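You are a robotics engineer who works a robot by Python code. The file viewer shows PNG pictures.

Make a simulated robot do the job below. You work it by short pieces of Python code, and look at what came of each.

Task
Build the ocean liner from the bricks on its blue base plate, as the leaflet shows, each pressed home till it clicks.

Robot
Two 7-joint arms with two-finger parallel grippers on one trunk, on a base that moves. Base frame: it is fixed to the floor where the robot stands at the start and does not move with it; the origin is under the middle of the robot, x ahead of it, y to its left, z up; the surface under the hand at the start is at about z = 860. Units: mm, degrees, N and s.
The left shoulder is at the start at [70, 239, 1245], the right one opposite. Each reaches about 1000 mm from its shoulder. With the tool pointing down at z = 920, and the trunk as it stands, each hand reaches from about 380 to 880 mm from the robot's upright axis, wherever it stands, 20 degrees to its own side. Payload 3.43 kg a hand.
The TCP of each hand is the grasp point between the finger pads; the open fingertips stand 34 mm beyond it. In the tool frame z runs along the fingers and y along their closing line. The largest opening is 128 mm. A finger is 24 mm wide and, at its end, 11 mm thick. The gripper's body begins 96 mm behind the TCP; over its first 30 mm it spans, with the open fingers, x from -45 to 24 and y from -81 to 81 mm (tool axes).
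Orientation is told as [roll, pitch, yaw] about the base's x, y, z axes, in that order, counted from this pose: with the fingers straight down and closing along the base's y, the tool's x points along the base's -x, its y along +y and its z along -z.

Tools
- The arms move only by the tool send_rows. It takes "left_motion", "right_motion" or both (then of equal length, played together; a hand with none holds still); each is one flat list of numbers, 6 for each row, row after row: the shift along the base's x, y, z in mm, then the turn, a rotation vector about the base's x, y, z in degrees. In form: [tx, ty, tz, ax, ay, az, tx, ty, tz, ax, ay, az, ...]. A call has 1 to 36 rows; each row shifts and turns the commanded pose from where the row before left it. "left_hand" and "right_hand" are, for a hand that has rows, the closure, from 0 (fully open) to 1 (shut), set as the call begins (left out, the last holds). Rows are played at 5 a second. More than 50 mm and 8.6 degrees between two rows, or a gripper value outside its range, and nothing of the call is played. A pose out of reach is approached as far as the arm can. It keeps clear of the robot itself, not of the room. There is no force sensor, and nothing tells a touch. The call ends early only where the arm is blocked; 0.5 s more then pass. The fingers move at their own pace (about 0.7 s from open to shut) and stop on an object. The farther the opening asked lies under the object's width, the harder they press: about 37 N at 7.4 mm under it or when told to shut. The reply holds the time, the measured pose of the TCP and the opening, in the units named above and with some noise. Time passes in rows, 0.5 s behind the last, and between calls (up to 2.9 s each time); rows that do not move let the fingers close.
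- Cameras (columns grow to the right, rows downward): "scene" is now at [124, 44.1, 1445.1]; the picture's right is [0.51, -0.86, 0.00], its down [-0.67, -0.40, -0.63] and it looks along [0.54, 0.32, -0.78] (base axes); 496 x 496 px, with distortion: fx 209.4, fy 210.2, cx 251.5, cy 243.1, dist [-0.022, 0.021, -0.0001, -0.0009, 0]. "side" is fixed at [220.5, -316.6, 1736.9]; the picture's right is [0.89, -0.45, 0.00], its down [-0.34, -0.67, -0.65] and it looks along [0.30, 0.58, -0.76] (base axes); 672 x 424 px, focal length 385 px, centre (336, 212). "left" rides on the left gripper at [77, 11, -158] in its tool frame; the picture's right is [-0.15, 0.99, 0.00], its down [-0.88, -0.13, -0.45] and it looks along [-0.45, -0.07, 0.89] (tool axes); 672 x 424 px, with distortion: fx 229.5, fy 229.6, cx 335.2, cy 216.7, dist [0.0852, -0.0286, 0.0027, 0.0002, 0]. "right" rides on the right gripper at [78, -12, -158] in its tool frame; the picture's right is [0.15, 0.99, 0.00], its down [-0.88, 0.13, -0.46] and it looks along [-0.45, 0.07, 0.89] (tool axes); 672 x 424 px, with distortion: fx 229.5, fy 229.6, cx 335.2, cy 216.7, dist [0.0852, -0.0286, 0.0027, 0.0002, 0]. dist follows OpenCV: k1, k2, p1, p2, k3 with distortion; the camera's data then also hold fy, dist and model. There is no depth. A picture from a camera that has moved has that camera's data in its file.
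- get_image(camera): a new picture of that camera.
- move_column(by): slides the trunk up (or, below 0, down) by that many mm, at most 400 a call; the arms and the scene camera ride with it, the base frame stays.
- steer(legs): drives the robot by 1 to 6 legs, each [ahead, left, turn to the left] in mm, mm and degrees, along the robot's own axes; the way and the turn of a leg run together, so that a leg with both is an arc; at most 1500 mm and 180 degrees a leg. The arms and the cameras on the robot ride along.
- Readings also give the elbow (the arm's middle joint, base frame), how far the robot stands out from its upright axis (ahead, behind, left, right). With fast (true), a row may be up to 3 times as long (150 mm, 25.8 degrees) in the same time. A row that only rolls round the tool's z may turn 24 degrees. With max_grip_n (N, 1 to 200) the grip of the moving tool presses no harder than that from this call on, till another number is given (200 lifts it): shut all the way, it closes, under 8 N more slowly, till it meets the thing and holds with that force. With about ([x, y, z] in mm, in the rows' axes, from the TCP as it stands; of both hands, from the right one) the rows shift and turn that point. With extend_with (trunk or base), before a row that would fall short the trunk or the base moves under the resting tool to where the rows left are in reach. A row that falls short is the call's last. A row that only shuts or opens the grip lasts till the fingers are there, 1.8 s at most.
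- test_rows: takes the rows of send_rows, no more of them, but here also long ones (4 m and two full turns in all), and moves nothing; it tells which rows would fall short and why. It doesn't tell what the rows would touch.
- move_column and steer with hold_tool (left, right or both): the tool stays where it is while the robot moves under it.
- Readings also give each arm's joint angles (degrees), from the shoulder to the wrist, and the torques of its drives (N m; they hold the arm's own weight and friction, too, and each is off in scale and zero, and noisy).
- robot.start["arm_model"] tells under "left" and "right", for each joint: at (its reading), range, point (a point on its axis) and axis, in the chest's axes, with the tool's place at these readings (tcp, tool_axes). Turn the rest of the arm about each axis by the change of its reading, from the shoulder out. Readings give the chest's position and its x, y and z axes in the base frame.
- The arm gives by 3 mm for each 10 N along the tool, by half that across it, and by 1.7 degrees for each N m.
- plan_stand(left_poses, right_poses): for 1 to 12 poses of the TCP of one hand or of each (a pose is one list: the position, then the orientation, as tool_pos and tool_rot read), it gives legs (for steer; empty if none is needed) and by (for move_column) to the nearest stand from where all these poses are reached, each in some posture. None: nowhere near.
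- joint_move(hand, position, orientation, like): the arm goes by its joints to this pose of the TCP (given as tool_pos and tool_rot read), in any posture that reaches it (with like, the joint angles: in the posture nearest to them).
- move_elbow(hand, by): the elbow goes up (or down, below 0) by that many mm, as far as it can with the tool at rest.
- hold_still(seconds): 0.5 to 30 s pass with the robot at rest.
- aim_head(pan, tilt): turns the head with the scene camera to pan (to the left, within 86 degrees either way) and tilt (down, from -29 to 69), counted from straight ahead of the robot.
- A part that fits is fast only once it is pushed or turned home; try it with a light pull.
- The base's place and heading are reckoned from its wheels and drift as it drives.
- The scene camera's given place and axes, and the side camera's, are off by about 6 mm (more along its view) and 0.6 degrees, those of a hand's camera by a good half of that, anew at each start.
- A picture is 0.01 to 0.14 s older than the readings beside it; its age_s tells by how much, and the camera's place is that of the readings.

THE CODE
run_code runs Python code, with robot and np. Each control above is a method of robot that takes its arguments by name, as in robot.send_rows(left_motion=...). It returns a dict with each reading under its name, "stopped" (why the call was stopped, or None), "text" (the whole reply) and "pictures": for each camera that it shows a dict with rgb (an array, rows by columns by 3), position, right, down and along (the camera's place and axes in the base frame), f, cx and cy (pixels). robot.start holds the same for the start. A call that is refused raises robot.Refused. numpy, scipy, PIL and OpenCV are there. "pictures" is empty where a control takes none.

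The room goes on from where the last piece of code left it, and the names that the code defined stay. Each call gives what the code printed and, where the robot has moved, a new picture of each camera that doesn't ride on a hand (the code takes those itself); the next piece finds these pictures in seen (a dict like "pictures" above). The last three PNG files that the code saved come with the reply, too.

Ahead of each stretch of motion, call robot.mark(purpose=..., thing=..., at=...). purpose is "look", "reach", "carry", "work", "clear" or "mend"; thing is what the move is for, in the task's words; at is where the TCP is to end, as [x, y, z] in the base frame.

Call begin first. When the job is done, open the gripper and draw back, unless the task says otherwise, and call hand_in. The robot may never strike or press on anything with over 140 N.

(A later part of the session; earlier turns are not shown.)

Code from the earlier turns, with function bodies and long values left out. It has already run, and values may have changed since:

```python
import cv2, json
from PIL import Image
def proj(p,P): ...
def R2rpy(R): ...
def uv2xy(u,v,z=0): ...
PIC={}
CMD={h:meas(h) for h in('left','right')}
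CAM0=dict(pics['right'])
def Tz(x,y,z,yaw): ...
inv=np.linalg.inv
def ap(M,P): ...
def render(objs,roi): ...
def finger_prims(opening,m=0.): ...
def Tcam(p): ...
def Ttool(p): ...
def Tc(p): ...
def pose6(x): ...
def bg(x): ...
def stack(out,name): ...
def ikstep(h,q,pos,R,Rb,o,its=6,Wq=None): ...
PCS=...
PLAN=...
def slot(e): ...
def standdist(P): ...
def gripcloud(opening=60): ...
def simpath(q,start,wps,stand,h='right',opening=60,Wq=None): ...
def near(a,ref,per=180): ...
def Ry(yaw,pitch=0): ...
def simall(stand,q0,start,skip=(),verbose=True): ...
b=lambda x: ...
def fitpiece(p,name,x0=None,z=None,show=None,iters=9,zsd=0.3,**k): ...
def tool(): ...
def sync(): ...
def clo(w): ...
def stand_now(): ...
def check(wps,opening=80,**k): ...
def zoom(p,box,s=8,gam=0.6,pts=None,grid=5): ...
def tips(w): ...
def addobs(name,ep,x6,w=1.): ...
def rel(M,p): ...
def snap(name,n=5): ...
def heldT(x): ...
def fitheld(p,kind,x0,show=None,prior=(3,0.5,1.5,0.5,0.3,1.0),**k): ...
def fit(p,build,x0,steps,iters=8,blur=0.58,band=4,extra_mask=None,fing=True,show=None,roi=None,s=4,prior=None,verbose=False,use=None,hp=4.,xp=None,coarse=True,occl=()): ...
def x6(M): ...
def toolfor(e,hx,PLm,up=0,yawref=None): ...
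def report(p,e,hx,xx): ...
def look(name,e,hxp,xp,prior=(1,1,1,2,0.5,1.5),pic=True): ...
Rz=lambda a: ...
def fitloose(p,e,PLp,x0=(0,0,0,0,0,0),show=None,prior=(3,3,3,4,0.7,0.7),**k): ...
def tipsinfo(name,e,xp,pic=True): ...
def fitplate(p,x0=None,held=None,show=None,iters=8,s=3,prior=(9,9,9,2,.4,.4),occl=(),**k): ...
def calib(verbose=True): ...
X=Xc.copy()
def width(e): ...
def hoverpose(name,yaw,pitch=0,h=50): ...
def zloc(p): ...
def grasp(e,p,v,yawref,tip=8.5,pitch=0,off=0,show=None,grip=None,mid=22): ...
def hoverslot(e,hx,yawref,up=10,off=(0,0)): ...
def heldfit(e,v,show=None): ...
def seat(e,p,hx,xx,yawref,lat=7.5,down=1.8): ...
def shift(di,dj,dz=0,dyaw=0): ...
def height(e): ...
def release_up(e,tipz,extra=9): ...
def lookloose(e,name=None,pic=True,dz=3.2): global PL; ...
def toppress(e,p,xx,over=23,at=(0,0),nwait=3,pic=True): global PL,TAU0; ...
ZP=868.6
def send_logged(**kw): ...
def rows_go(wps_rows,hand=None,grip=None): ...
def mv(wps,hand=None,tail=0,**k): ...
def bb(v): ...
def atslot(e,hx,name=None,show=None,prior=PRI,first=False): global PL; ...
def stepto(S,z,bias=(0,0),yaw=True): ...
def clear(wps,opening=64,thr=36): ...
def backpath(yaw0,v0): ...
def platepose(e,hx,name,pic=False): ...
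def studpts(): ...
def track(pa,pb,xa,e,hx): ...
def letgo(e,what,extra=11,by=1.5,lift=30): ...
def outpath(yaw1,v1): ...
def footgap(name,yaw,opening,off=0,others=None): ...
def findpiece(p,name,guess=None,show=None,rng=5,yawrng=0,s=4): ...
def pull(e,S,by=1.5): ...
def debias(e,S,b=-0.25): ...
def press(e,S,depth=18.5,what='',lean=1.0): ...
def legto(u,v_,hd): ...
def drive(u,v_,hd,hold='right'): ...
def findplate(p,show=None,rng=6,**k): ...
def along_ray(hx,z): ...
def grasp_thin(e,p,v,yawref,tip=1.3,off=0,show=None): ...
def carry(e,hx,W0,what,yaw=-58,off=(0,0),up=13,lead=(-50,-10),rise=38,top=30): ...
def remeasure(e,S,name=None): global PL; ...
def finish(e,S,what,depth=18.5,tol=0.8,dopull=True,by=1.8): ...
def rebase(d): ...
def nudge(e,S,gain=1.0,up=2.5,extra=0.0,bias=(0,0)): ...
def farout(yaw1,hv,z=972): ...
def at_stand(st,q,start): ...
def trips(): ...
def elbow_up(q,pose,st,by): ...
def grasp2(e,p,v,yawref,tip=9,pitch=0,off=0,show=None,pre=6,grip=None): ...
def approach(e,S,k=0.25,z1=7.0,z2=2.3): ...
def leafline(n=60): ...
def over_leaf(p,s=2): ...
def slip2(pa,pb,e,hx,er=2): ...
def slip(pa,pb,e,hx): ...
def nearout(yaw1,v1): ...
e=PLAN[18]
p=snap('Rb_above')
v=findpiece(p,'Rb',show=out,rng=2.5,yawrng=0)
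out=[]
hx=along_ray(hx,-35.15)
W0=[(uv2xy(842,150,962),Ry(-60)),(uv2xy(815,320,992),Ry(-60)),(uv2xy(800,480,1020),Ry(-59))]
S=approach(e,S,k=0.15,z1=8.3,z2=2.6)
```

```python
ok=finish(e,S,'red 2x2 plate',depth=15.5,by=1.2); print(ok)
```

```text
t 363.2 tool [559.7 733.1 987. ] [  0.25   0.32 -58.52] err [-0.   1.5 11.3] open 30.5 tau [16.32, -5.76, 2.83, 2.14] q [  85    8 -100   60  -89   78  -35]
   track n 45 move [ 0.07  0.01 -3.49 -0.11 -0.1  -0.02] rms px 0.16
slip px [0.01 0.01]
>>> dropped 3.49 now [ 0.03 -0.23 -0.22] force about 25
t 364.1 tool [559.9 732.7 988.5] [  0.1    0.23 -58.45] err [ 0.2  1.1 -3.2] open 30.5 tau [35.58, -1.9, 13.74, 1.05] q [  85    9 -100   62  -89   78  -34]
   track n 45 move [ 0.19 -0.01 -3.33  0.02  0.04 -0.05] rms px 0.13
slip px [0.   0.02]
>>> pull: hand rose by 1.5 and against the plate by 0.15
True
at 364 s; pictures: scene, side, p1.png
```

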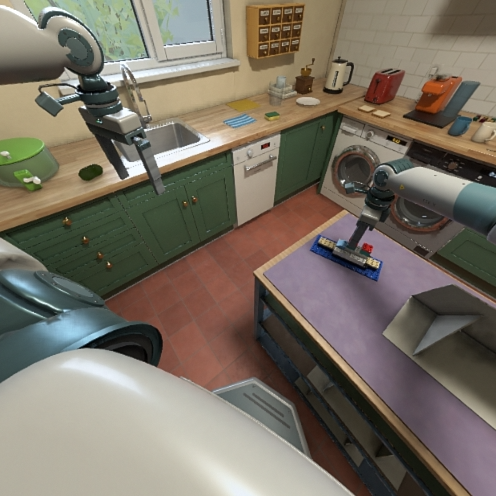

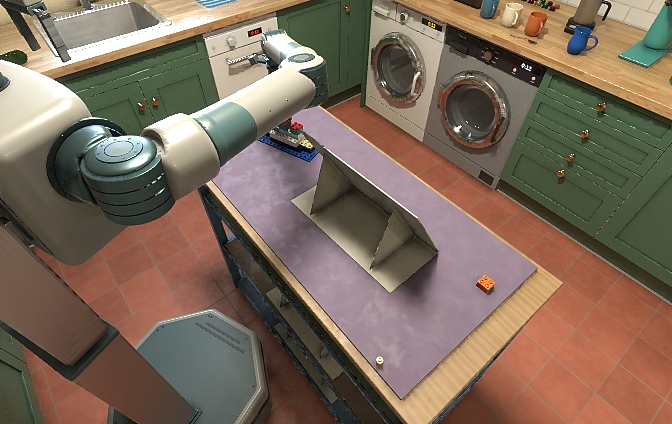

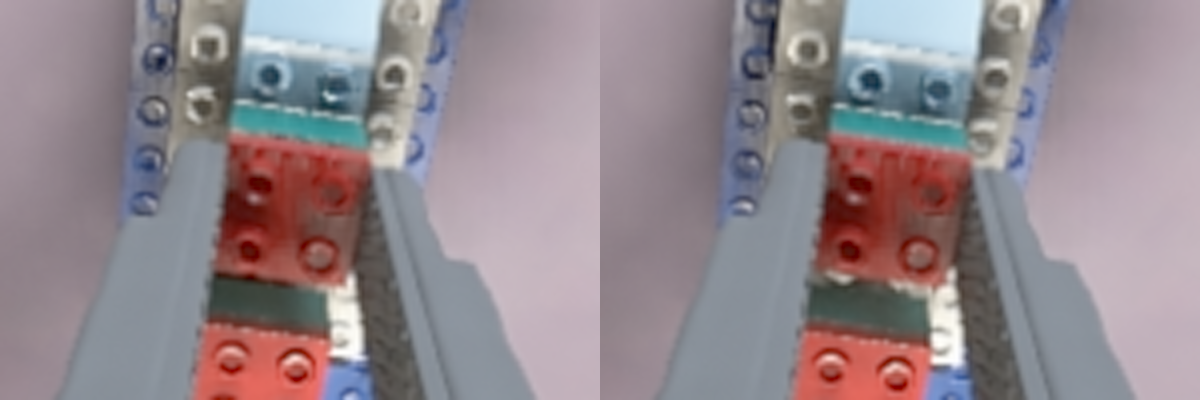

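```python
letgo(e,'red 2x2 plate',extra=11,by=1.3,lift=24)
p=snap('Rb_done'); xx=fitplate(p,None,iters=8); PL=Tz(xx[0],xx[1],ZP,xx[3])
for f in PLAN[12:19]: fitloose(p,f,pose6(xx),prior=(.15,.15,3,.2,.2,.2),iters=6)
e=PLAN[19]; hv=hoverpose('Y',-74,h=48)
W=[(uv2xy(625,545,1012),Ry(-61)),(uv2xy(525,470,984),Ry(-68)),(uv2xy(478,360,960),Ry(-74)),(uv2xy(480,110,954),Ry(-74)),(hv[0]+uv2xy(24,90,6),hv[1]),hv]
clear(W,30); r=check(W+[hoverpose('Y',-74,h=8)],30); assert 'every row' in r['text']
robot.mark(purpose='reach',thing='yellow round piece',at=list(np.round(hv[0]-[0,0,40])))
mv(W,hand=clo(30),tail=1)
p=snap('Y_above'); out=[]
v=findpiece(p,'Y',show=out,rng=2.5,s=6); stack(out,'p1.png'); Image.fromarray(p['rgb']).save('p2.png')
```

```text
t 365.1 tool [561.  733.7 986.9] [  0.12   0.18 -58.47] err [ 1.3  2.1 -2.6] open 30.5 tau [33.28, -1.47, 12.18, -0.63] q [  85    9 -100   62  -89   78  -35]
t 366.5 tool [ 559.8  731.8 1011. ] [  0.11   0.21 -58.59] err [ 0.1  0.2 -2.4] open 42.7 tau [33.78, -0.24, 11.98, -0.5] q [ 87   9 -99  63 -88  80 -34]
plate [560.07  730.878 869.197 121.297   0.065  -0.   ] 28.0
Wa against its seat [-0.009  0.056 -0.904  0.035 -0.019 -0.01 ] [0.147 0.118 0.589 0.194 0.191 0.198] 26.0
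W2 against its seat [ 0.022 -0.018  0.424 -0.011  0.008  0.01 ] [0.147 0.138 1.071 0.195 0.197 0.199] 22.3
S against its seat [-0.058  0.003 -1.046 -0.003 -0.013  0.014] [0.103 0.069 0.449 0.153 0.184 0.193] 25.0
Ga against its seat [ 0.038  0.023 -0.167  0.014 -0.023  0.003] [0.131 0.08  0.744 0.188 0.192 0.196] 22.9
Gb against its seat [ 0.005  0.004 -0.948  0.029  0.003  0.081] [0.125 0.134 0.916 0.183 0.198 0.198] 24.5
Ra against its seat [-0.02   0.118  0.154 -0.089 -0.098  0.116] [0.133 0.053 0.228 0.151 0.186 0.178] 23.6
Rb against its seat [ 0.077 -0.134 -1.048 -0.046  0.014  0.081] [0.122 0.084 0.445 0.174 0.196 0.196] 27.5
tight: []
sim [  87.  119. -121.  118. -106.   60.  -69.] {'err': np.float64(0.0), 'grip': 41, 'arm': 63, 'jm': (3, 4), 'n': 22, 'elb': array([ 141., -272., 1322.])}
22 rows: every row is in reach
t 372.1 tool [449.2 -79.8 947.9] [  0.09   0.15 -74.11] err [-1.2  4.  -3.3] open 29.6 tau [-3.65, 1.01, 11.46, 2.31] q [  84  121 -112  122 -102   65  -69]
   elbow [ 124. -270. 1331.]
Y [449.586 -81.178 868.978  -0.   ] [0.109 0.191 0.476 0.001] 19.0 moved [-0.9  2.6 -0. ]
at 372 s; pictures: scene, side, p1.png, p2.png
```

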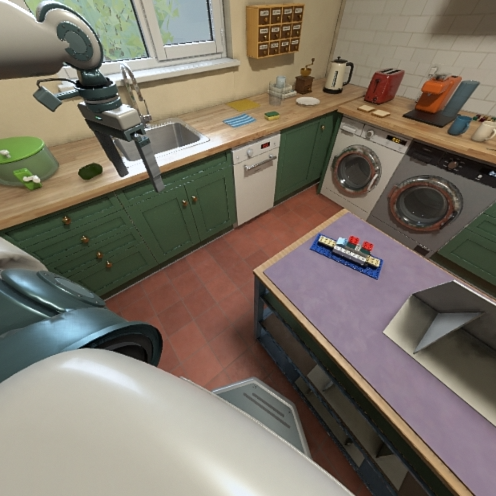

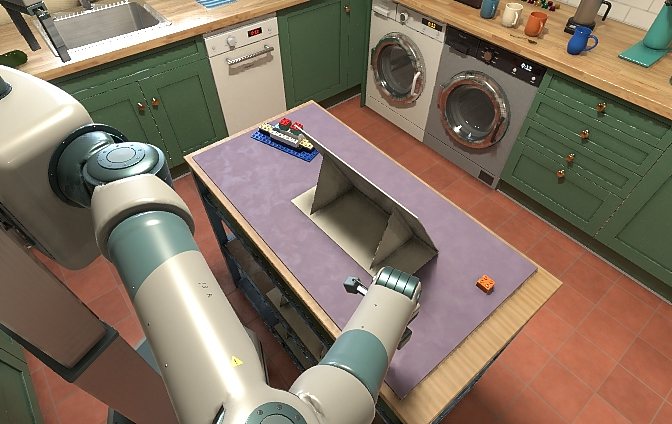

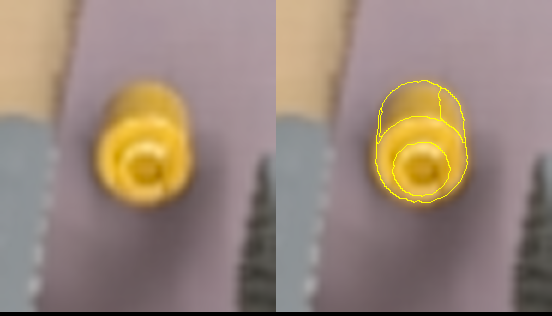

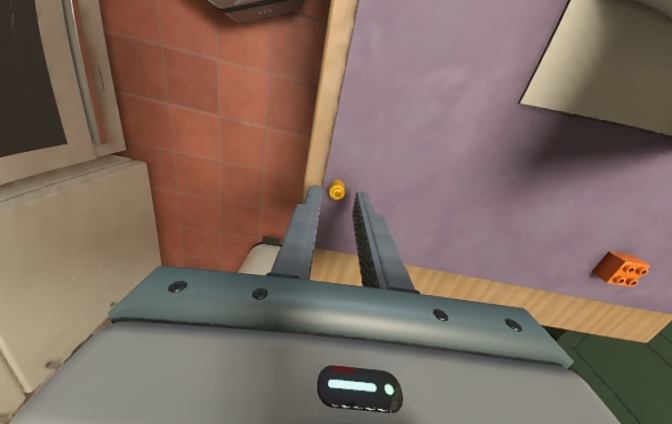

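```python
out=[]; hx=grasp2(e,p,v,-74,tip=8,show=out); stack(out,'p1.png'); print(hx)
```

```text
t 373.4 tool [450.  -82.9 918.1] [ -0.02   0.14 -74.23] err [-0.9  2.2 -2.2] open 29.6 tau [-2.65, 1.41, 11.69, 2.1] q [  85  119 -118  119 -105   61  -68]
Y [450.042 -82.082 869.598  -0.   ] [0.105 0.172 0.385 0.001] 20.1
last step [ 0.06  0.86 -6.52]
t 374.1 tool [450.1 -82.4 913.1] [ -0.04   0.03 -74.11] err [-0.8  1.9 -0.6] open 29.6 tau [-3.54, 0.43, 12.82, 1.75] q [  85  118 -119  119 -105   60  -68]
t 374.6 tool [449.7 -82.4 912.9] [ -0.06   0.01 -74.11] err [-1.1  1.9 -0.9] open 14.4 tau [-4.17, 0.84, 10.85, 2.41] q [  85  118 -119  119 -105   60  -68]
held [  0.491   0.034 -43.371  74.11    0.008  -0.062] [0.292 0.207 0.49  0.001 0.02  0.02 ] 29.2
expected [ -0.172  -0.1   -43.411  74.11    0.009  -0.063]
[  0.491   0.034 -43.371  74.11    0.008  -0.062]
at 375 s; pictures: scene, side, p1.png
```

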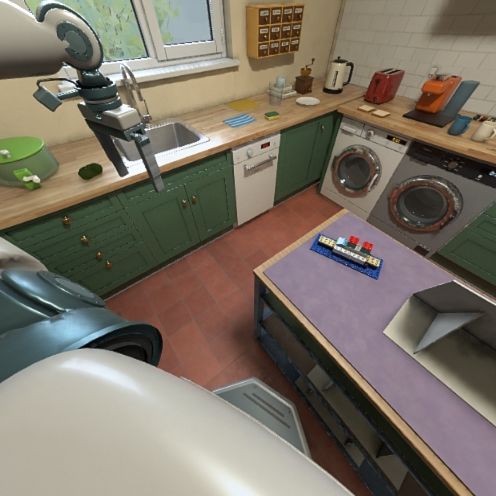

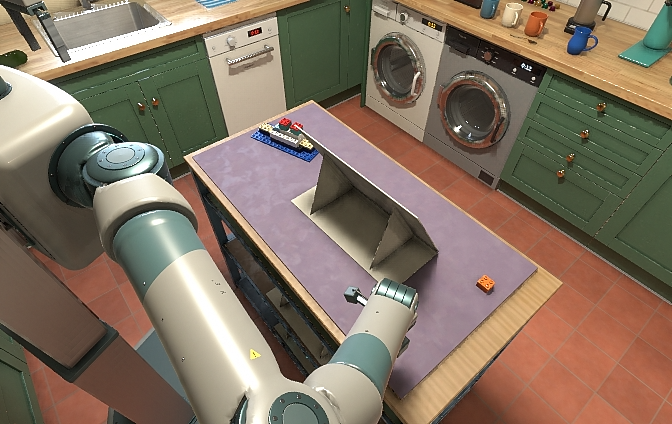

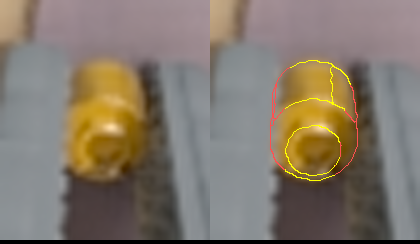

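```python
hx=along_ray(hx,-43.4); hx[3]=270; hx[4:]=0; print(R2rpy(hoverslot(e,hx,-148,up=14)[1]),width(e))
W0=[(uv2xy(440,-110,954),Ry(-74)),(uv2xy(480,110,956),Ry(-74)),(uv2xy(478,360,962),Ry(-76)),(uv2xy(520,500,972),Ry(-98)),(uv2xy(585,610,980),Ry(-128))]
S=carry(e,hx,W0,'yellow round piece',yaw=-148,off=(0,1),up=15,lead=(-40,-8),rise=28,top=16)
```

```text
[   0.       0.    -148.703] 15.8
tight: []
sim [ 81.  -7. -96.  39. -92.  80.  49.] {'err': np.float64(0.0), 'grip': 51, 'arm': 61, 'jm': (3, 4), 'n': 25, 'elb': array([ 537.,  373., 1254.])}
25 rows: every row is in reach
t 381.0 tool [521.3 812.5 958.3] [   0.04   -0.14 -148.68] err [ 0.1  2.  -1.4] open 14.4 tau [31.44, -4.68, 9.77, 1.31] q [ 81  -6 -95  40 -93  80  50]
   elbow [ 538.  372. 1255.]
held [  0.489   0.115 -43.41  270.     -0.     -0.   ] [0.13  0.181 0.149 0.001 0.02  0.02 ] 16.8
plate [558.878 731.954 870.2   121.304   0.211  -0.152] 23.8
piece against its seat: dx,dy,dz,yaw,roll,pitch [ 0.33 -1.   12.5   0.02 -0.07  0.2 ]
   along i, j, up: [ 0.33 -1.   12.5 ] yaw 0.02 tool height 55.9
at 381 s; pictures: scene, side, p1.png
```

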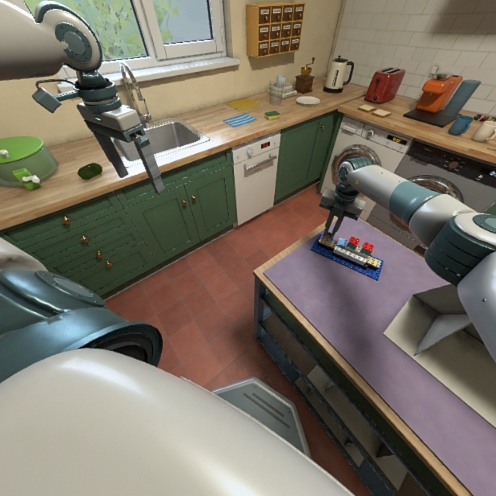

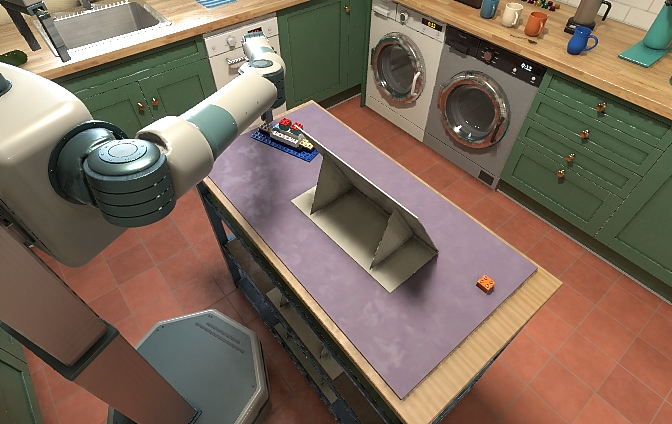

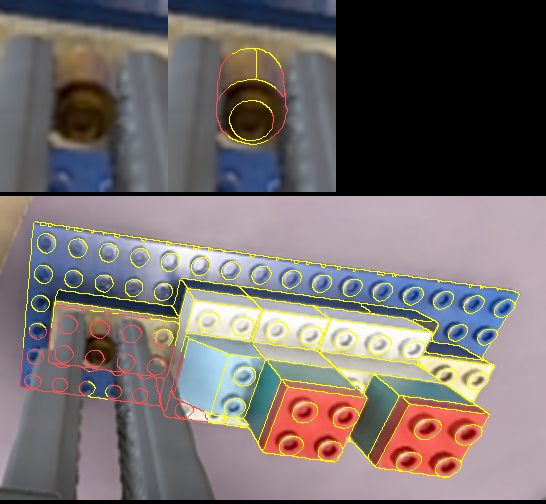

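```python
S=debias(e,S,0.0); print(S['d']); S=approach(e,S,k=0.1,z1=8.0,z2=2.9)
```

```text
[ 0.377 -1.001 12.498]
t 382.0 tool [519.9 811.7 953.6] [   0.14   -0.08 -148.78] err [-0.7  1.9 -1.6] open 14.4 tau [32.52, -3.23, 9.69, 1.02] q [ 80  -6 -95  41 -93  80  50]
plate [559.868 732.357 870.043 121.289   0.097  -0.063] 23.4
plate [559.872 732.351 870.046 121.29    0.099  -0.059] 23.4
   along i, j, up: [0.44 1.56 8.1 ] yaw 0 tool height 51.51
t 382.9 tool [520.  812.3 948.4] [   0.15   -0.16 -148.73] err [-2.2  2.1 -1.6] open 14.4 tau [32.58, -3.49, 7.87, 1.12] q [ 80  -6 -95  40 -93  80  50]
plate [559.178 731.83  869.538 121.293   0.147  -0.021] 23.9
plate [559.182 731.825 869.541 121.293   0.15   -0.019] 23.9
   along i, j, up: [0.98 0.39 3.49] yaw 0 tool height 46.89
at 383 s; pictures: scene, side, p1.png
```

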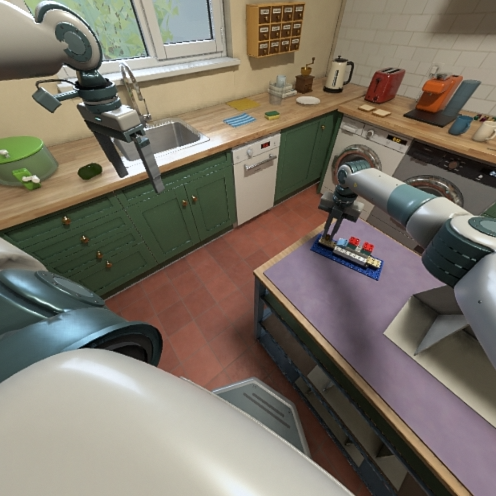

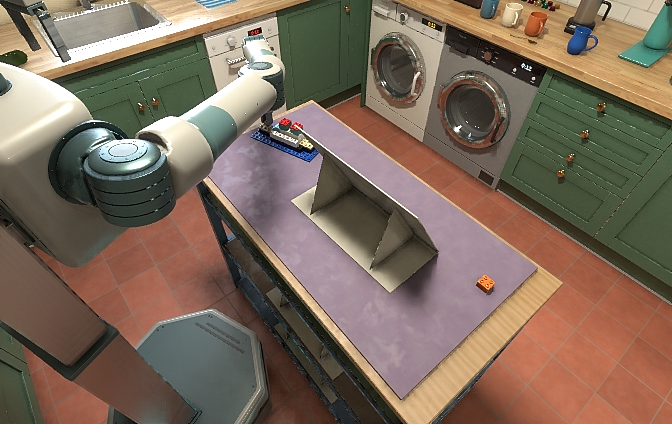

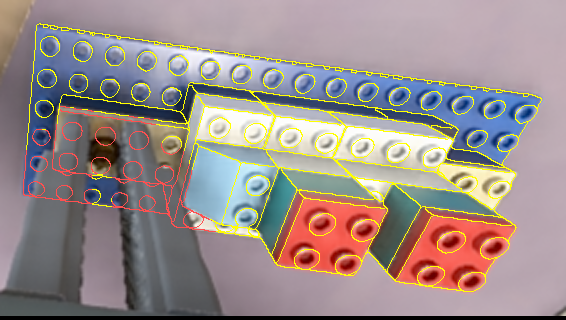

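```python
S['d']=np.array([0.98,0.25,3.49]); S=nudge(e,S,gain=1.1,up=2.0,extra=0.3)
```

```text
t 383.7 tool [522.5 810.2 948.3] [   0.1    -0.17 -148.58] err [-0.5  0.8 -1.4] open 14.4 tau [32.21, -3.63, 8.71, 1.12] q [ 80  -6 -95  40 -93  80  50]
plate [560.814 731.645 869.522 121.441   0.17   -0.082] 23.3
plate [560.813 731.632 869.516 121.442   0.175  -0.08 ] 23.3
   along i, j, up: [-1.04  0.41  3.24] yaw 0 tool height 46.65
at 384 s; pictures: scene, side, p1.png
```

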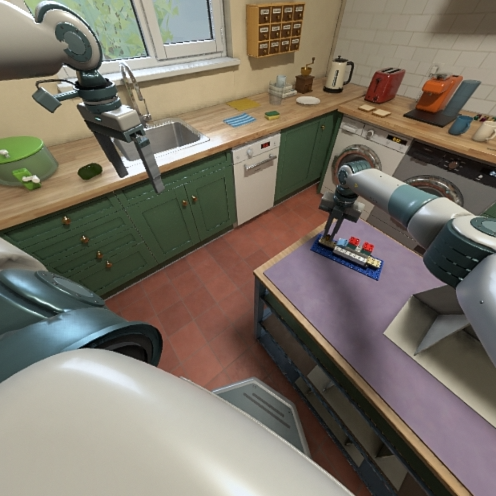

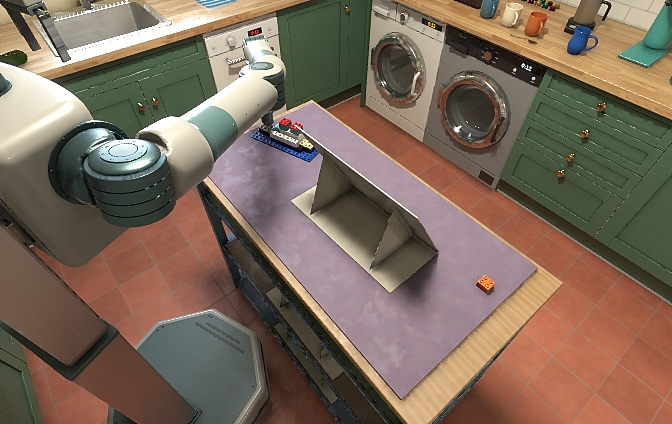

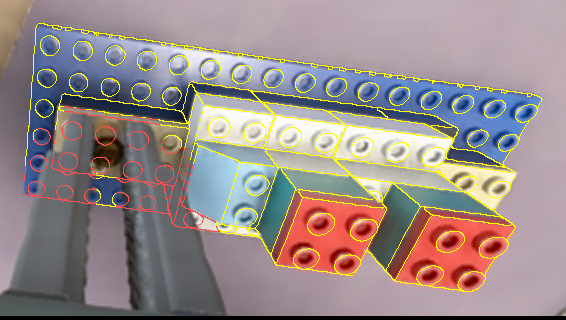

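```python
S['d']=np.array([-1.04,0.2,3.24]); S=nudge(e,S,gain=0.85,up=1.6,extra=0.3)
```

```text
t 384.8 tool [521.5 812.  947.7] [   0.12   -0.08 -148.66] err [-1.2  1.7 -1.7] open 14.4 tau [31.05, -4.95, 8.55, 0.98] q [ 80  -6 -95  40 -93  80  49]
plate [560.51  731.847 869.306 121.393   0.098  -0.055] 22.8
plate [560.513 731.835 869.289 121.392   0.095  -0.058] 22.8
   along i, j, up: [0.63 0.16 2.96] yaw 0 tool height 46.37
at 385 s; pictures: scene, side, p1.png
```

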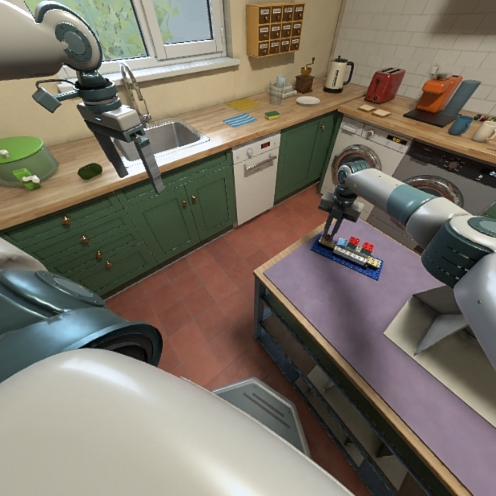

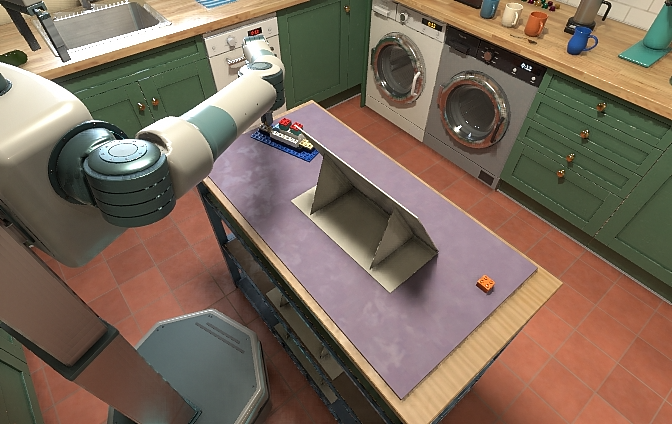

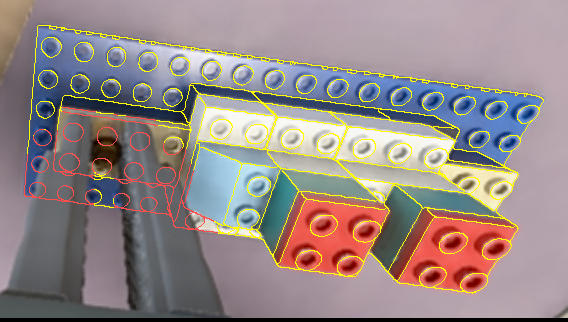

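```python
S['d']=np.array([0.63,-0.05,4.1])
P_=CMD['right'][0]; robot.mark(purpose='work',thing='press the yellow round piece home',at=list(np.round(P_-[0,0,3])))
S['rest']=CMD['right']
rows_go([shift(-0.55,0,-1.2),shift(-0.55,0,-5),shift(-0.55,0,-10)])
p=snap('Y_press'); m=track(S['p'],p,S['xx'],e,S['hx']); sl=slip(S['p'],p,e,S['hx']); S['pp']=p; S['drop']=-m[2]
print('dropped',-m[2],'force',(S['p']['tau'][0]-p['tau'][0])/0.62+1)
b_=(285,150,395,240); Image.fromarray(np.concatenate([zoom(S['p'],b_,6,grid=0),zoom(p,b_,6,grid=0)],1)).save('p1.png')
```

```text
t 385.7 tool [520.9 813.  949. ] [   0.01    0.14 -148.76] err [-2.1  3.2  9.6] open 14.4 tau [18.15, -2.35, 2.98, 0.82] q [ 80  -6 -95  39 -94  79  49]
   track n 43 move [ 0.   -0.   -0.01 -0.26 -0.1   0.03] rms px 0.06
slip px [-0.03 -0.02]
dropped 0.014603029106183203 force 21.806451612903228
at 386 s; pictures: scene, side, p1.png
```

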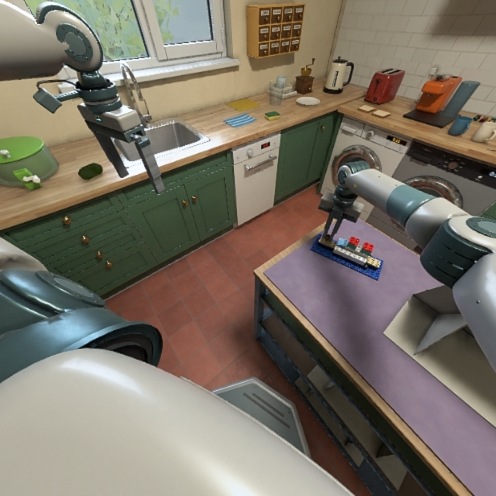

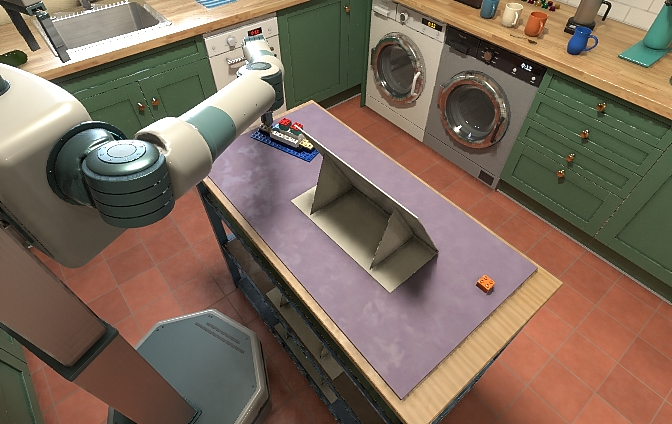

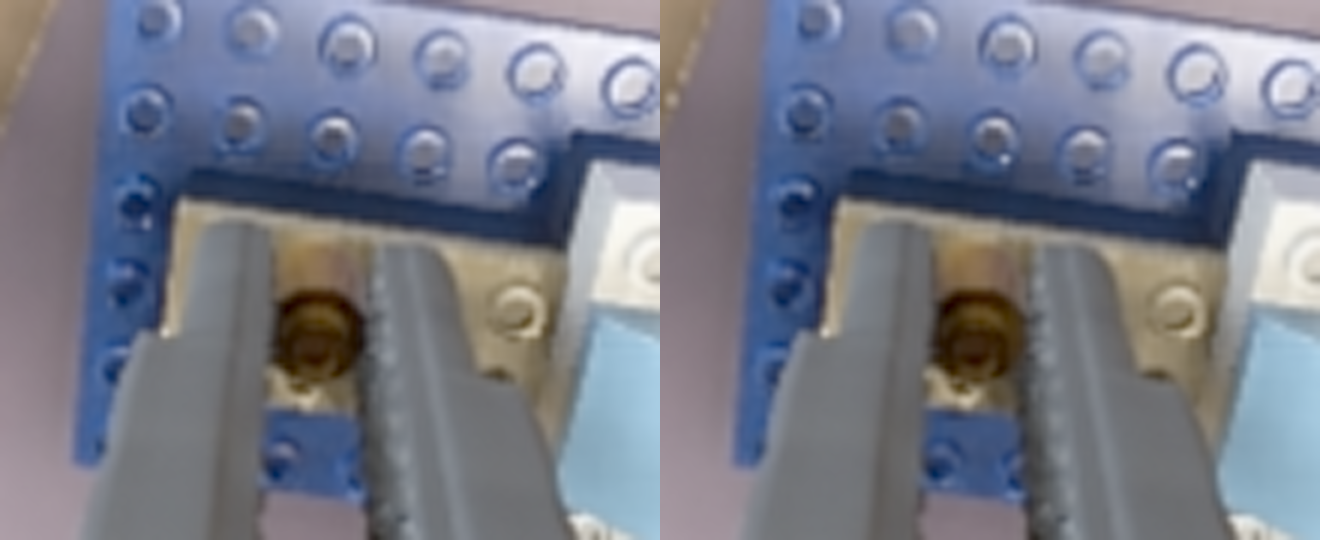

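```python
p=snap('Y_now',n=10); xx=fitplate(p,S['xx'],held=(PCS['Y'][0],S['hx']),iters=6,prior=(9,9,9,2,.3,.3),coarse=False)
def closeup(p,box,s=14,xx=None,hx=None,gam=0.6,sharp=0.8):
    a=p['f32']; a=a+sharp*(a-cv2.GaussianBlur(a,(0,0),1.0)); a=a[box[1]:box[3],box[0]:box[2]]
    lo,hi=np.percentile(a,0.5),np.percentile(a,99); a=255*np.clip((a-lo)/(hi-lo),0,1)**gam
    im=cv2.resize(a.astype(np.float32),None,fx=s,fy=s,interpolation=cv2.INTER_CUBIC).clip(0,255).astype(np.uint8); i2=im.copy()
    def dr(M,P_,col):
        for u in proj(CAM0,ap(M,P_)): cv2.circle(i2,(int((u[0]-box[0]+.5)*s),int((u[1]-box[1]+.5)*s)),1,col,-1)
    t=np.linspace(0,2*np.pi,48); circ=lambda x,y,r,z:np.c_[x+r*np.cos(t),y+r*np.sin(t),np.full(48,z)]
    if hx is not None:
        M=inv(X)@heldT(hx)
        for r,z in ((7.75,0),(7.75,19.2),(4.75,23.6)): dr(M,circ(0,0,r,z),(0,255,0))
    if xx is not None:
        M=inv(Tc(p))@pose6(xx)@slot(PLAN[7]); l=np.linspace(-1,1,80)
        for sg in(-1,1): dr(M,np.c_[l*31.75,np.full(80,sg*15.75),np.full(80,6.4)],(255,0,0)); dr(M,np.c_[np.full(80,sg*31.75),l*15.75,np.full(80,6.4)],(255,0,0))
        for x in(-24,-8,8,24):
            for y in(-8,8): dr(M,circ(x,y,4.75,10.8),(255,0,0))
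    return np.concatenate([im,i2],0)
Image.fromarray(closeup(p,(305,174,385,226),14,xx,S['hx'])).save('p1.png')
Image.fromarray(np.concatenate([closeup(PIC[n],(322,180,356,224),14,None,S['hx']) for n in ('Y_held','Y_hover','Y_low')],1)).save('p2.png')
```

```text
plate [559.771 732.906 870.563 121.256   0.142  -0.076] 23.3
at 386 s; pictures: p1.png, p2.png
```

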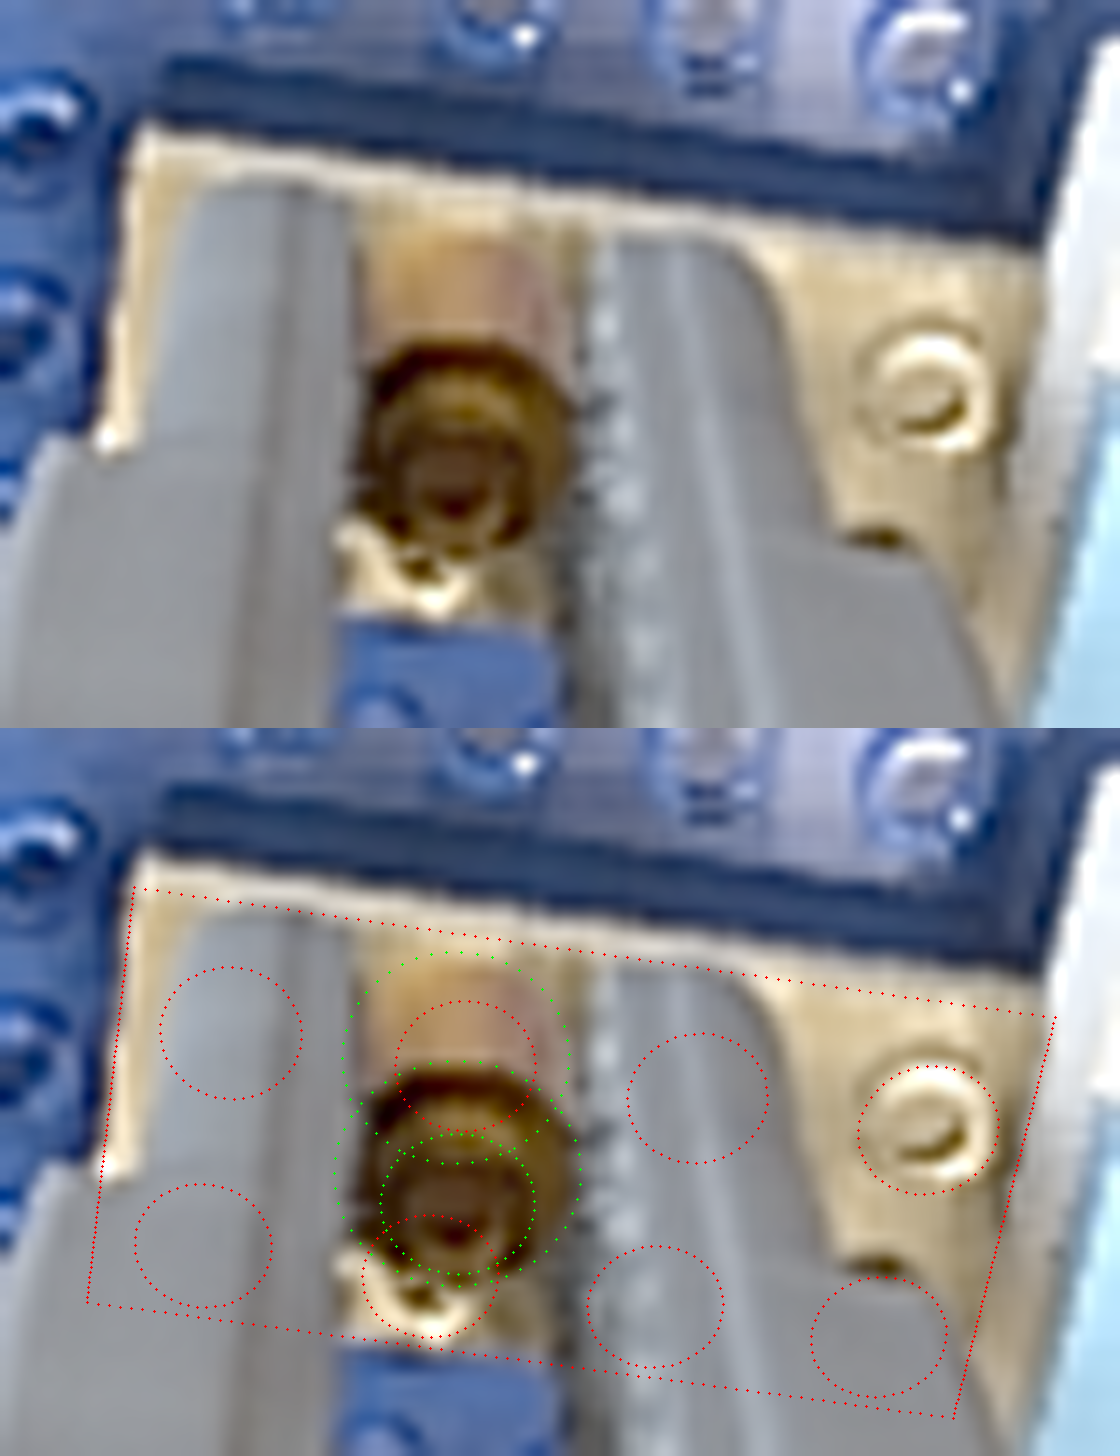

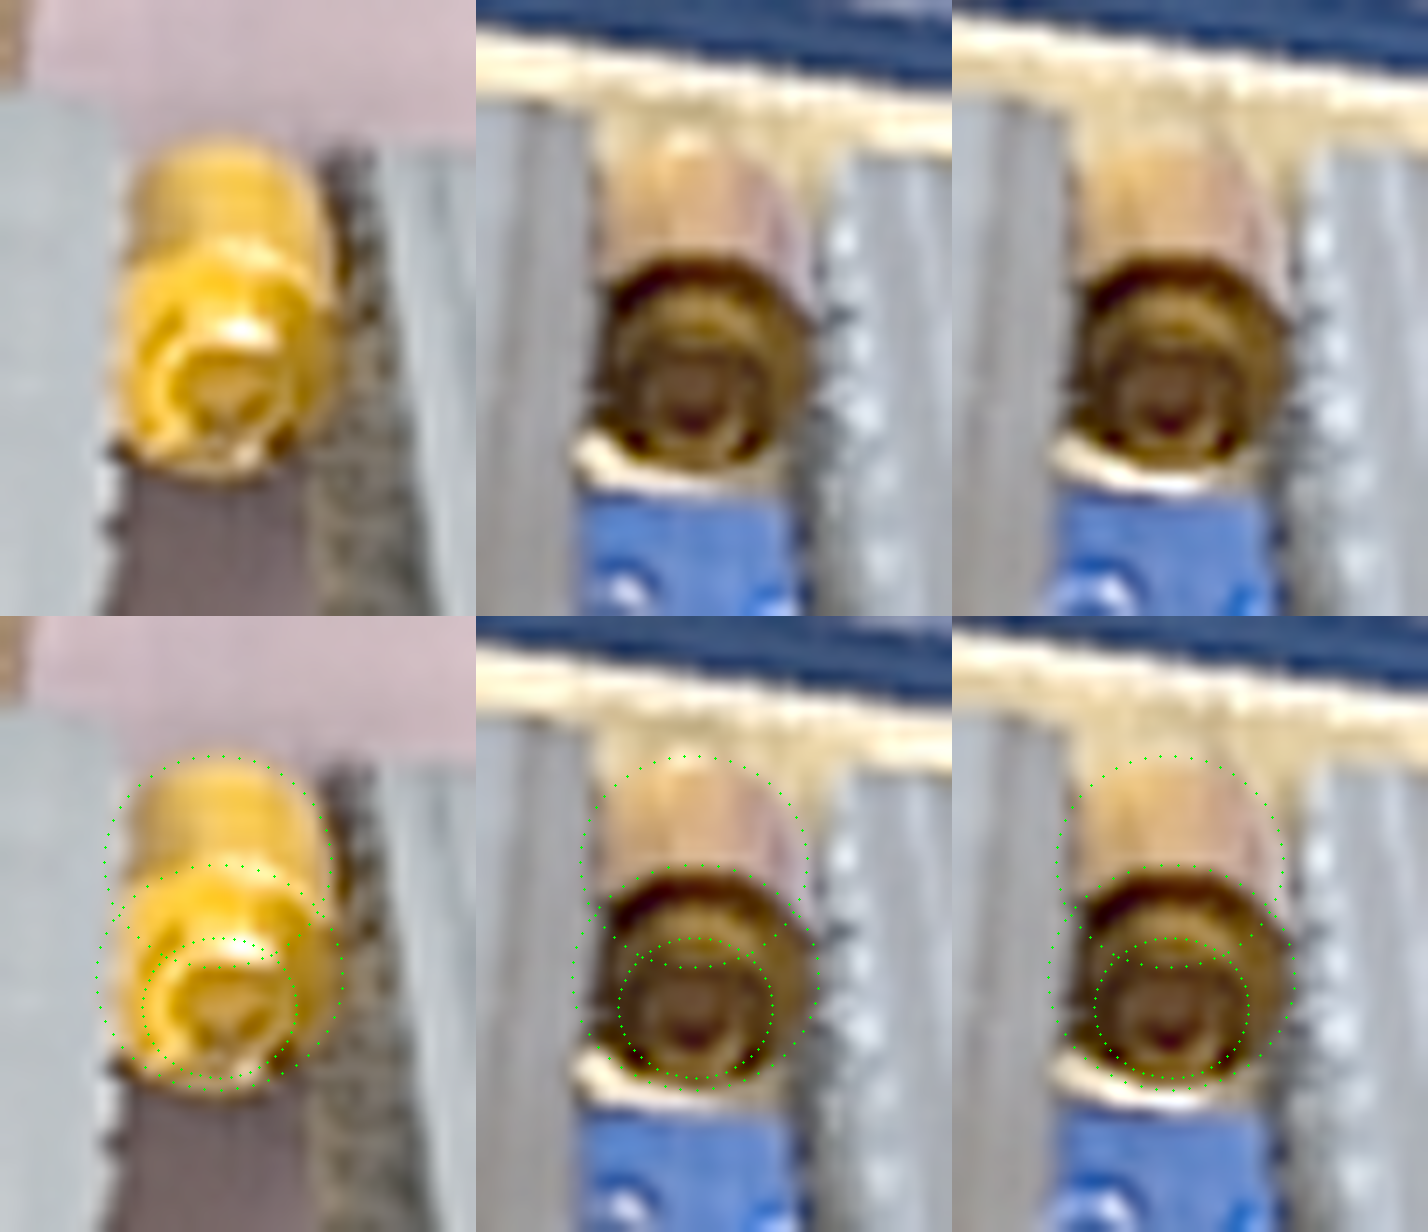

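```python
S['hx']=along_ray(S['hx'],-42.1); pY=p; xY=xx
print('now',(inv(pose6(xx))@Ttool(p)@heldT(S['hx']))[:3,3]-slot(e)[:3,3])
rs=S['rest']; ax=PL[:3,:3]; tgt=rs[0]+ax@[-0.4,0.4,0]
robot.mark(purpose='mend',thing='yellow round piece',at=list(np.round(tgt)))
rows_go([(rs[0]+ax@[-0.5,0,-3],rs[1]),(tgt+[0,0,3.5],rs[1]),(tgt+[0,0,4.5],rs[1]),(tgt+[0,0,1.6],rs[1])])
S['p']=p; S['xx']=xx; S=remeasure(e,S,'Y_up')
```

```text
now [ 0.723 -0.351  4.245]
t 387.1 tool [520.9 811.1 950.1] [   0.12   -0.13 -148.72] err [-1.6  1.4 -0.9] open 14.4 tau [33.36, -3.26, 9.34, 1.32] q [ 80  -6 -95  41 -93  80  50]
plate [559.325 730.739 866.622 121.396   0.204   0.049] 34.0
plate [559.483 730.884 867.439 121.351   0.03   -0.118] 32.3
   along i, j, up: [ 0.58 -0.7   8.39] yaw 0 tool height 50.49
at 387 s; pictures: scene, side, p1.png
```

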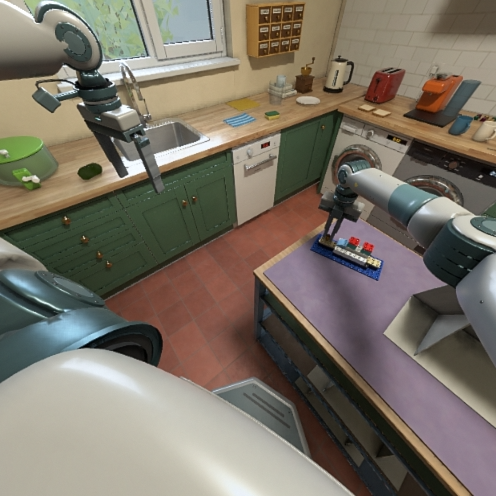

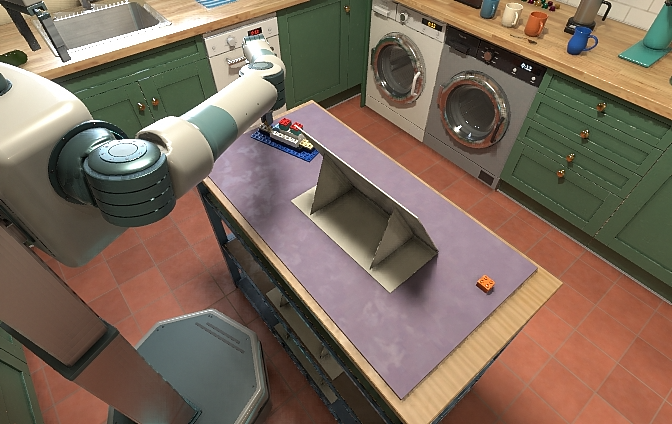

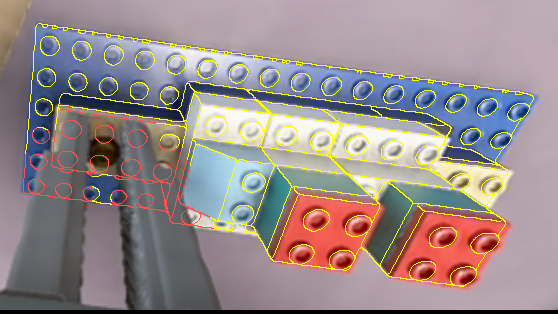

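```python
def refit(e,S,x0=None):
    global PL
    p=S['p']; out=[]; kind=PCS[e[0]][0]
    xx=fitplate(p,np.r_[560,731.9,869.4,121.35,0.1,-0.05] if x0 is None else x0,held=(kind,S['hx']),iters=9,prior=(9,9,9,2,.1,.1))
    xx=fitplate(p,xx,held=(kind,S['hx']),show=out,iters=6,s=2,prior=(9,9,9,2,.1,.1),coarse=False); stack(out,'p1.png'); PL=Tz(xx[0],xx[1],ZP,xx[3])
    d=(inv(pose6(xx))@Ttool(p)@heldT(S['hx']))[:3,3]-slot(e)[:3,3]; print('along i, j, up',np.round(d,2)); return dict(S,xx=xx,d=d,yaw=0)
S=refit(e,S); m=track(pY,S['p'],xY,e,S['hx'])
```

```text
plate [559.754 731.613 870.188 121.287   0.121  -0.065] 23.1
plate [559.759 731.619 870.186 121.289   0.118  -0.066] 23.0
along i, j, up [0.07 0.07 5.74]
   track n 43 move [-0.66  0.41  1.48  0.28  0.1  -0.  ] rms px 0.12
at 387 s; pictures: p1.png
```

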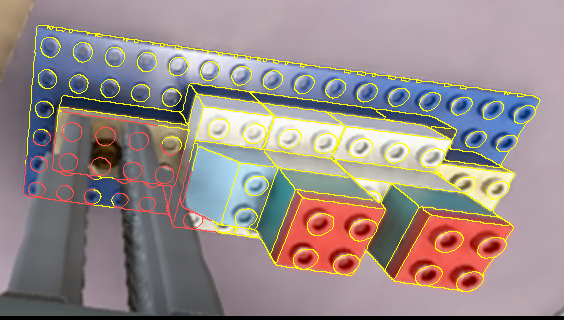

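```python
rows_go([shift(0,0,-1.5),shift(0,0,-3.0)]); S=remeasure(e,S,'Y_rest3'); m=track(pY,S['p'],xY,e,S['hx'])
```

```text
t 388.4 tool [522.6 811.1 947.5] [  -0.07   -0.08 -148.71] err [ 0.   1.4 -0.5] open 14.4 tau [29.92, -2.5, 7.95, 0.17] q [ 80  -6 -95  40 -94  79  50]
plate [561.047 731.948 870.053 121.259   0.129  -0.123] 23.7
plate [561.042 731.936 870.046 121.26    0.134  -0.125] 23.7
   along i, j, up: [-0.19 -0.08  3.18] yaw 0 tool height 45.28
   track n 43 move [-0.91  0.27 -1.02  0.24 -0.03  0.05] rms px 0.07
at 388 s; pictures: scene, side, p1.png
```

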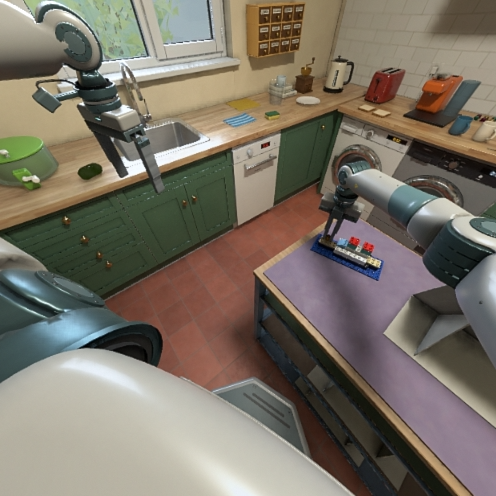

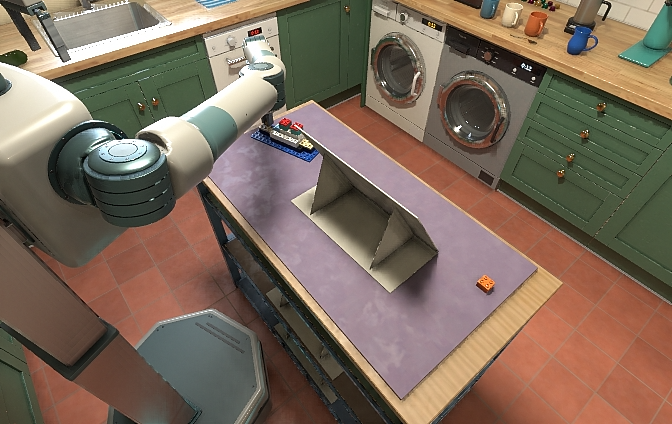

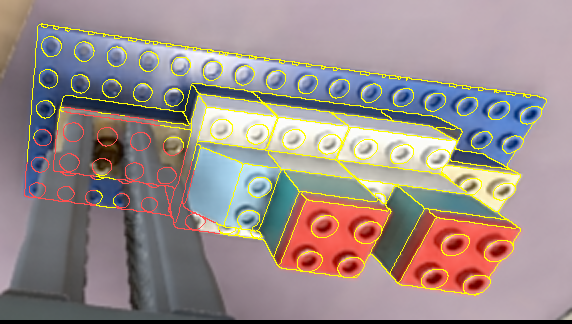

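```python
dr=press(e,S,depth=11.5,what='yellow round piece',lean=0.5); m=track(pY,S['pp'],xY,e,S['hx'])
b_=(285,150,395,240); Image.fromarray(np.concatenate([zoom(S['p'],b_,6,grid=0),zoom(S['pp'],b_,6,grid=0)],1)).save('p1.png')
```

```text
t 389.0 tool [521.4 810.7 943.6] [  -0.09   -0.03 -148.75] err [-1.   0.9  7.1] open 14.4 tau [20.68, -3.85, 4.35, -0.36] q [ 79  -7 -95  39 -94  79  49]
   track n 43 move [-0.05  0.1  -3.28 -0.11  0.01 -0.01] rms px 0.12
slip px [0.01 0.01]
>>> dropped 3.28 now [-0.24  0.02 -0.1 ] force about 18
   track n 43 move [-0.93  0.37 -4.26  0.14 -0.02  0.04] rms px 1.12
at 389 s; pictures: scene, side, p1.png
```

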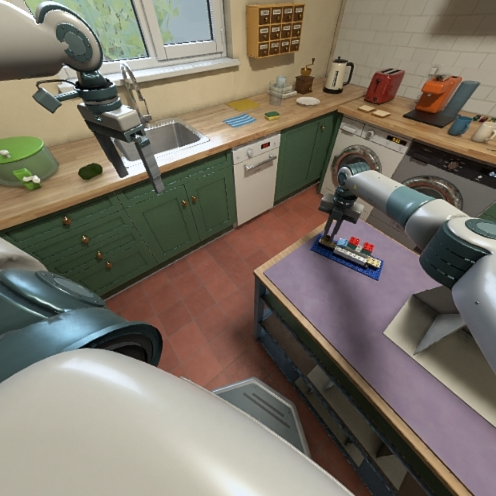

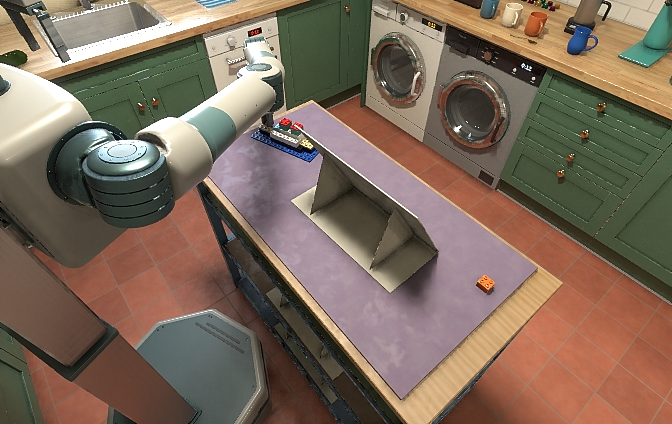

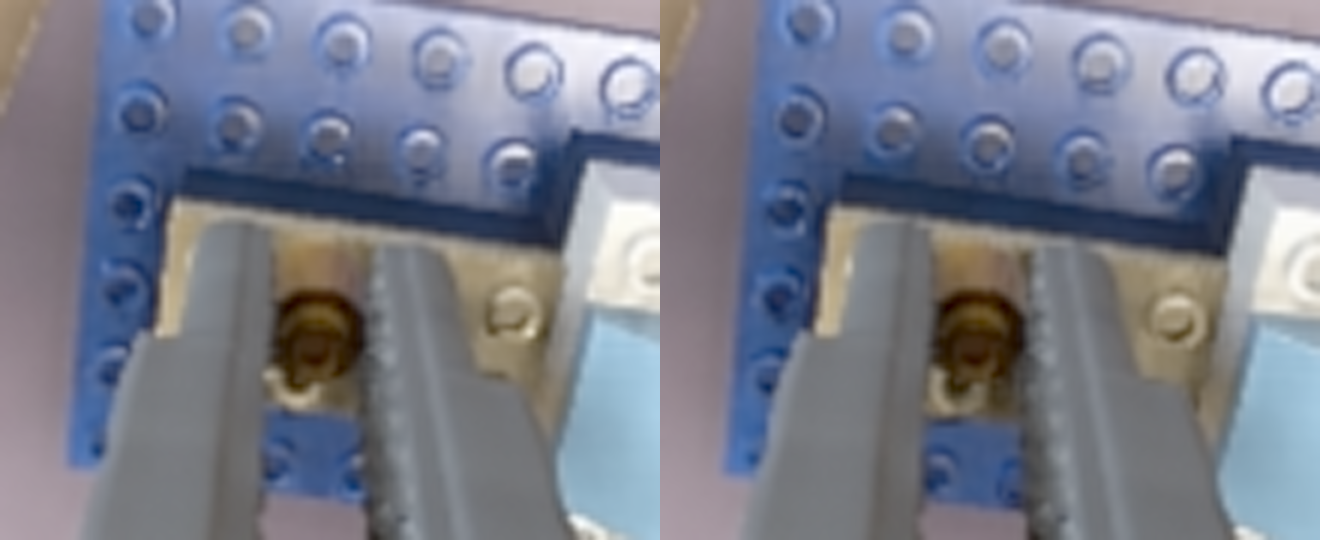

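```python
r_=pull(e,S,0.6); m=track(S['pp'],PIC['Y_pull'],S['xx'],e,S['hx'])
```

```text
t 390.7 tool [521.6 811.2 945.7] [   0.12   -0.16 -148.74] err [-0.9  1.4 -2.1] open 14.4 tau [33.62, -3.48, 9.62, 1.04] q [ 80  -6 -95  40 -94  79  50]
   track n 43 move [-0.05  0.13 -3.19 -0.01  0.67 -0.07] rms px 0.09
slip px [0.01 0.02]
>>> pull: hand rose by 2.1 and against the plate by 0.08
   track n 43 move [ 0.    0.02  0.11  0.09  0.66 -0.06] rms px 0.09
at 391 s; pictures: scene, side
```

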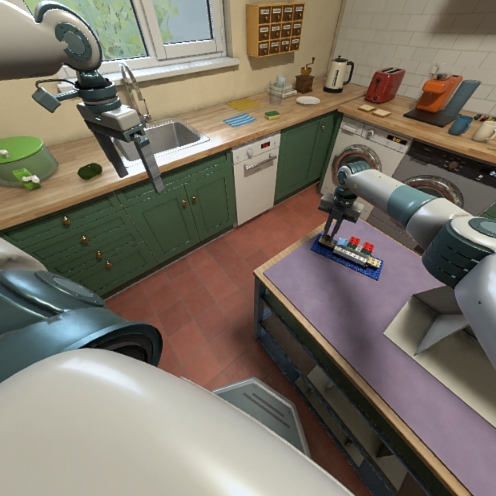

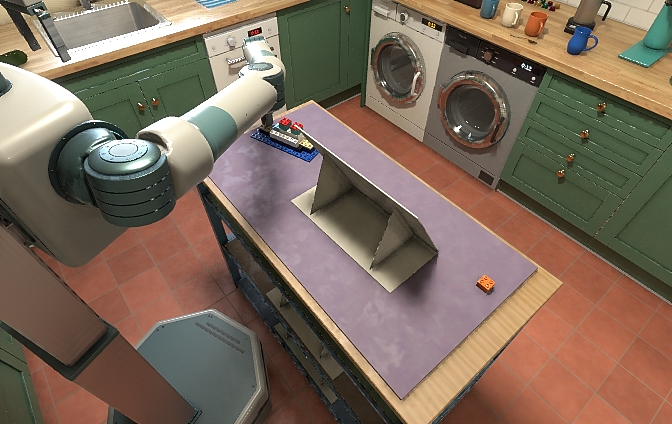

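```python
rows_go([shift(0,0,-4.5),shift(0,0,-9.5),shift(0,0,-9.5),shift(0,0,-2.6)])
p=snap('Y_back'); m=track(S['pp'],p,S['xx'],e,S['hx']); slip(S['pp'],p,e,S['hx'])
```

```text
t 391.8 tool [519.8 811.7 943.6] [  -0.14   -0.08 -148.76] err [-2.6  2.  -1.6] open 14.4 tau [31.76, -2.36, 7.66, 0.3] q [ 80  -6 -95  40 -94  79  50]
   track n 43 move [ 0.01  0.03  0.01  0.04 -0.05 -0.08] rms px 0.04
slip px [ 0.01 -0.  ]
at 392 s; pictures: scene, side
```

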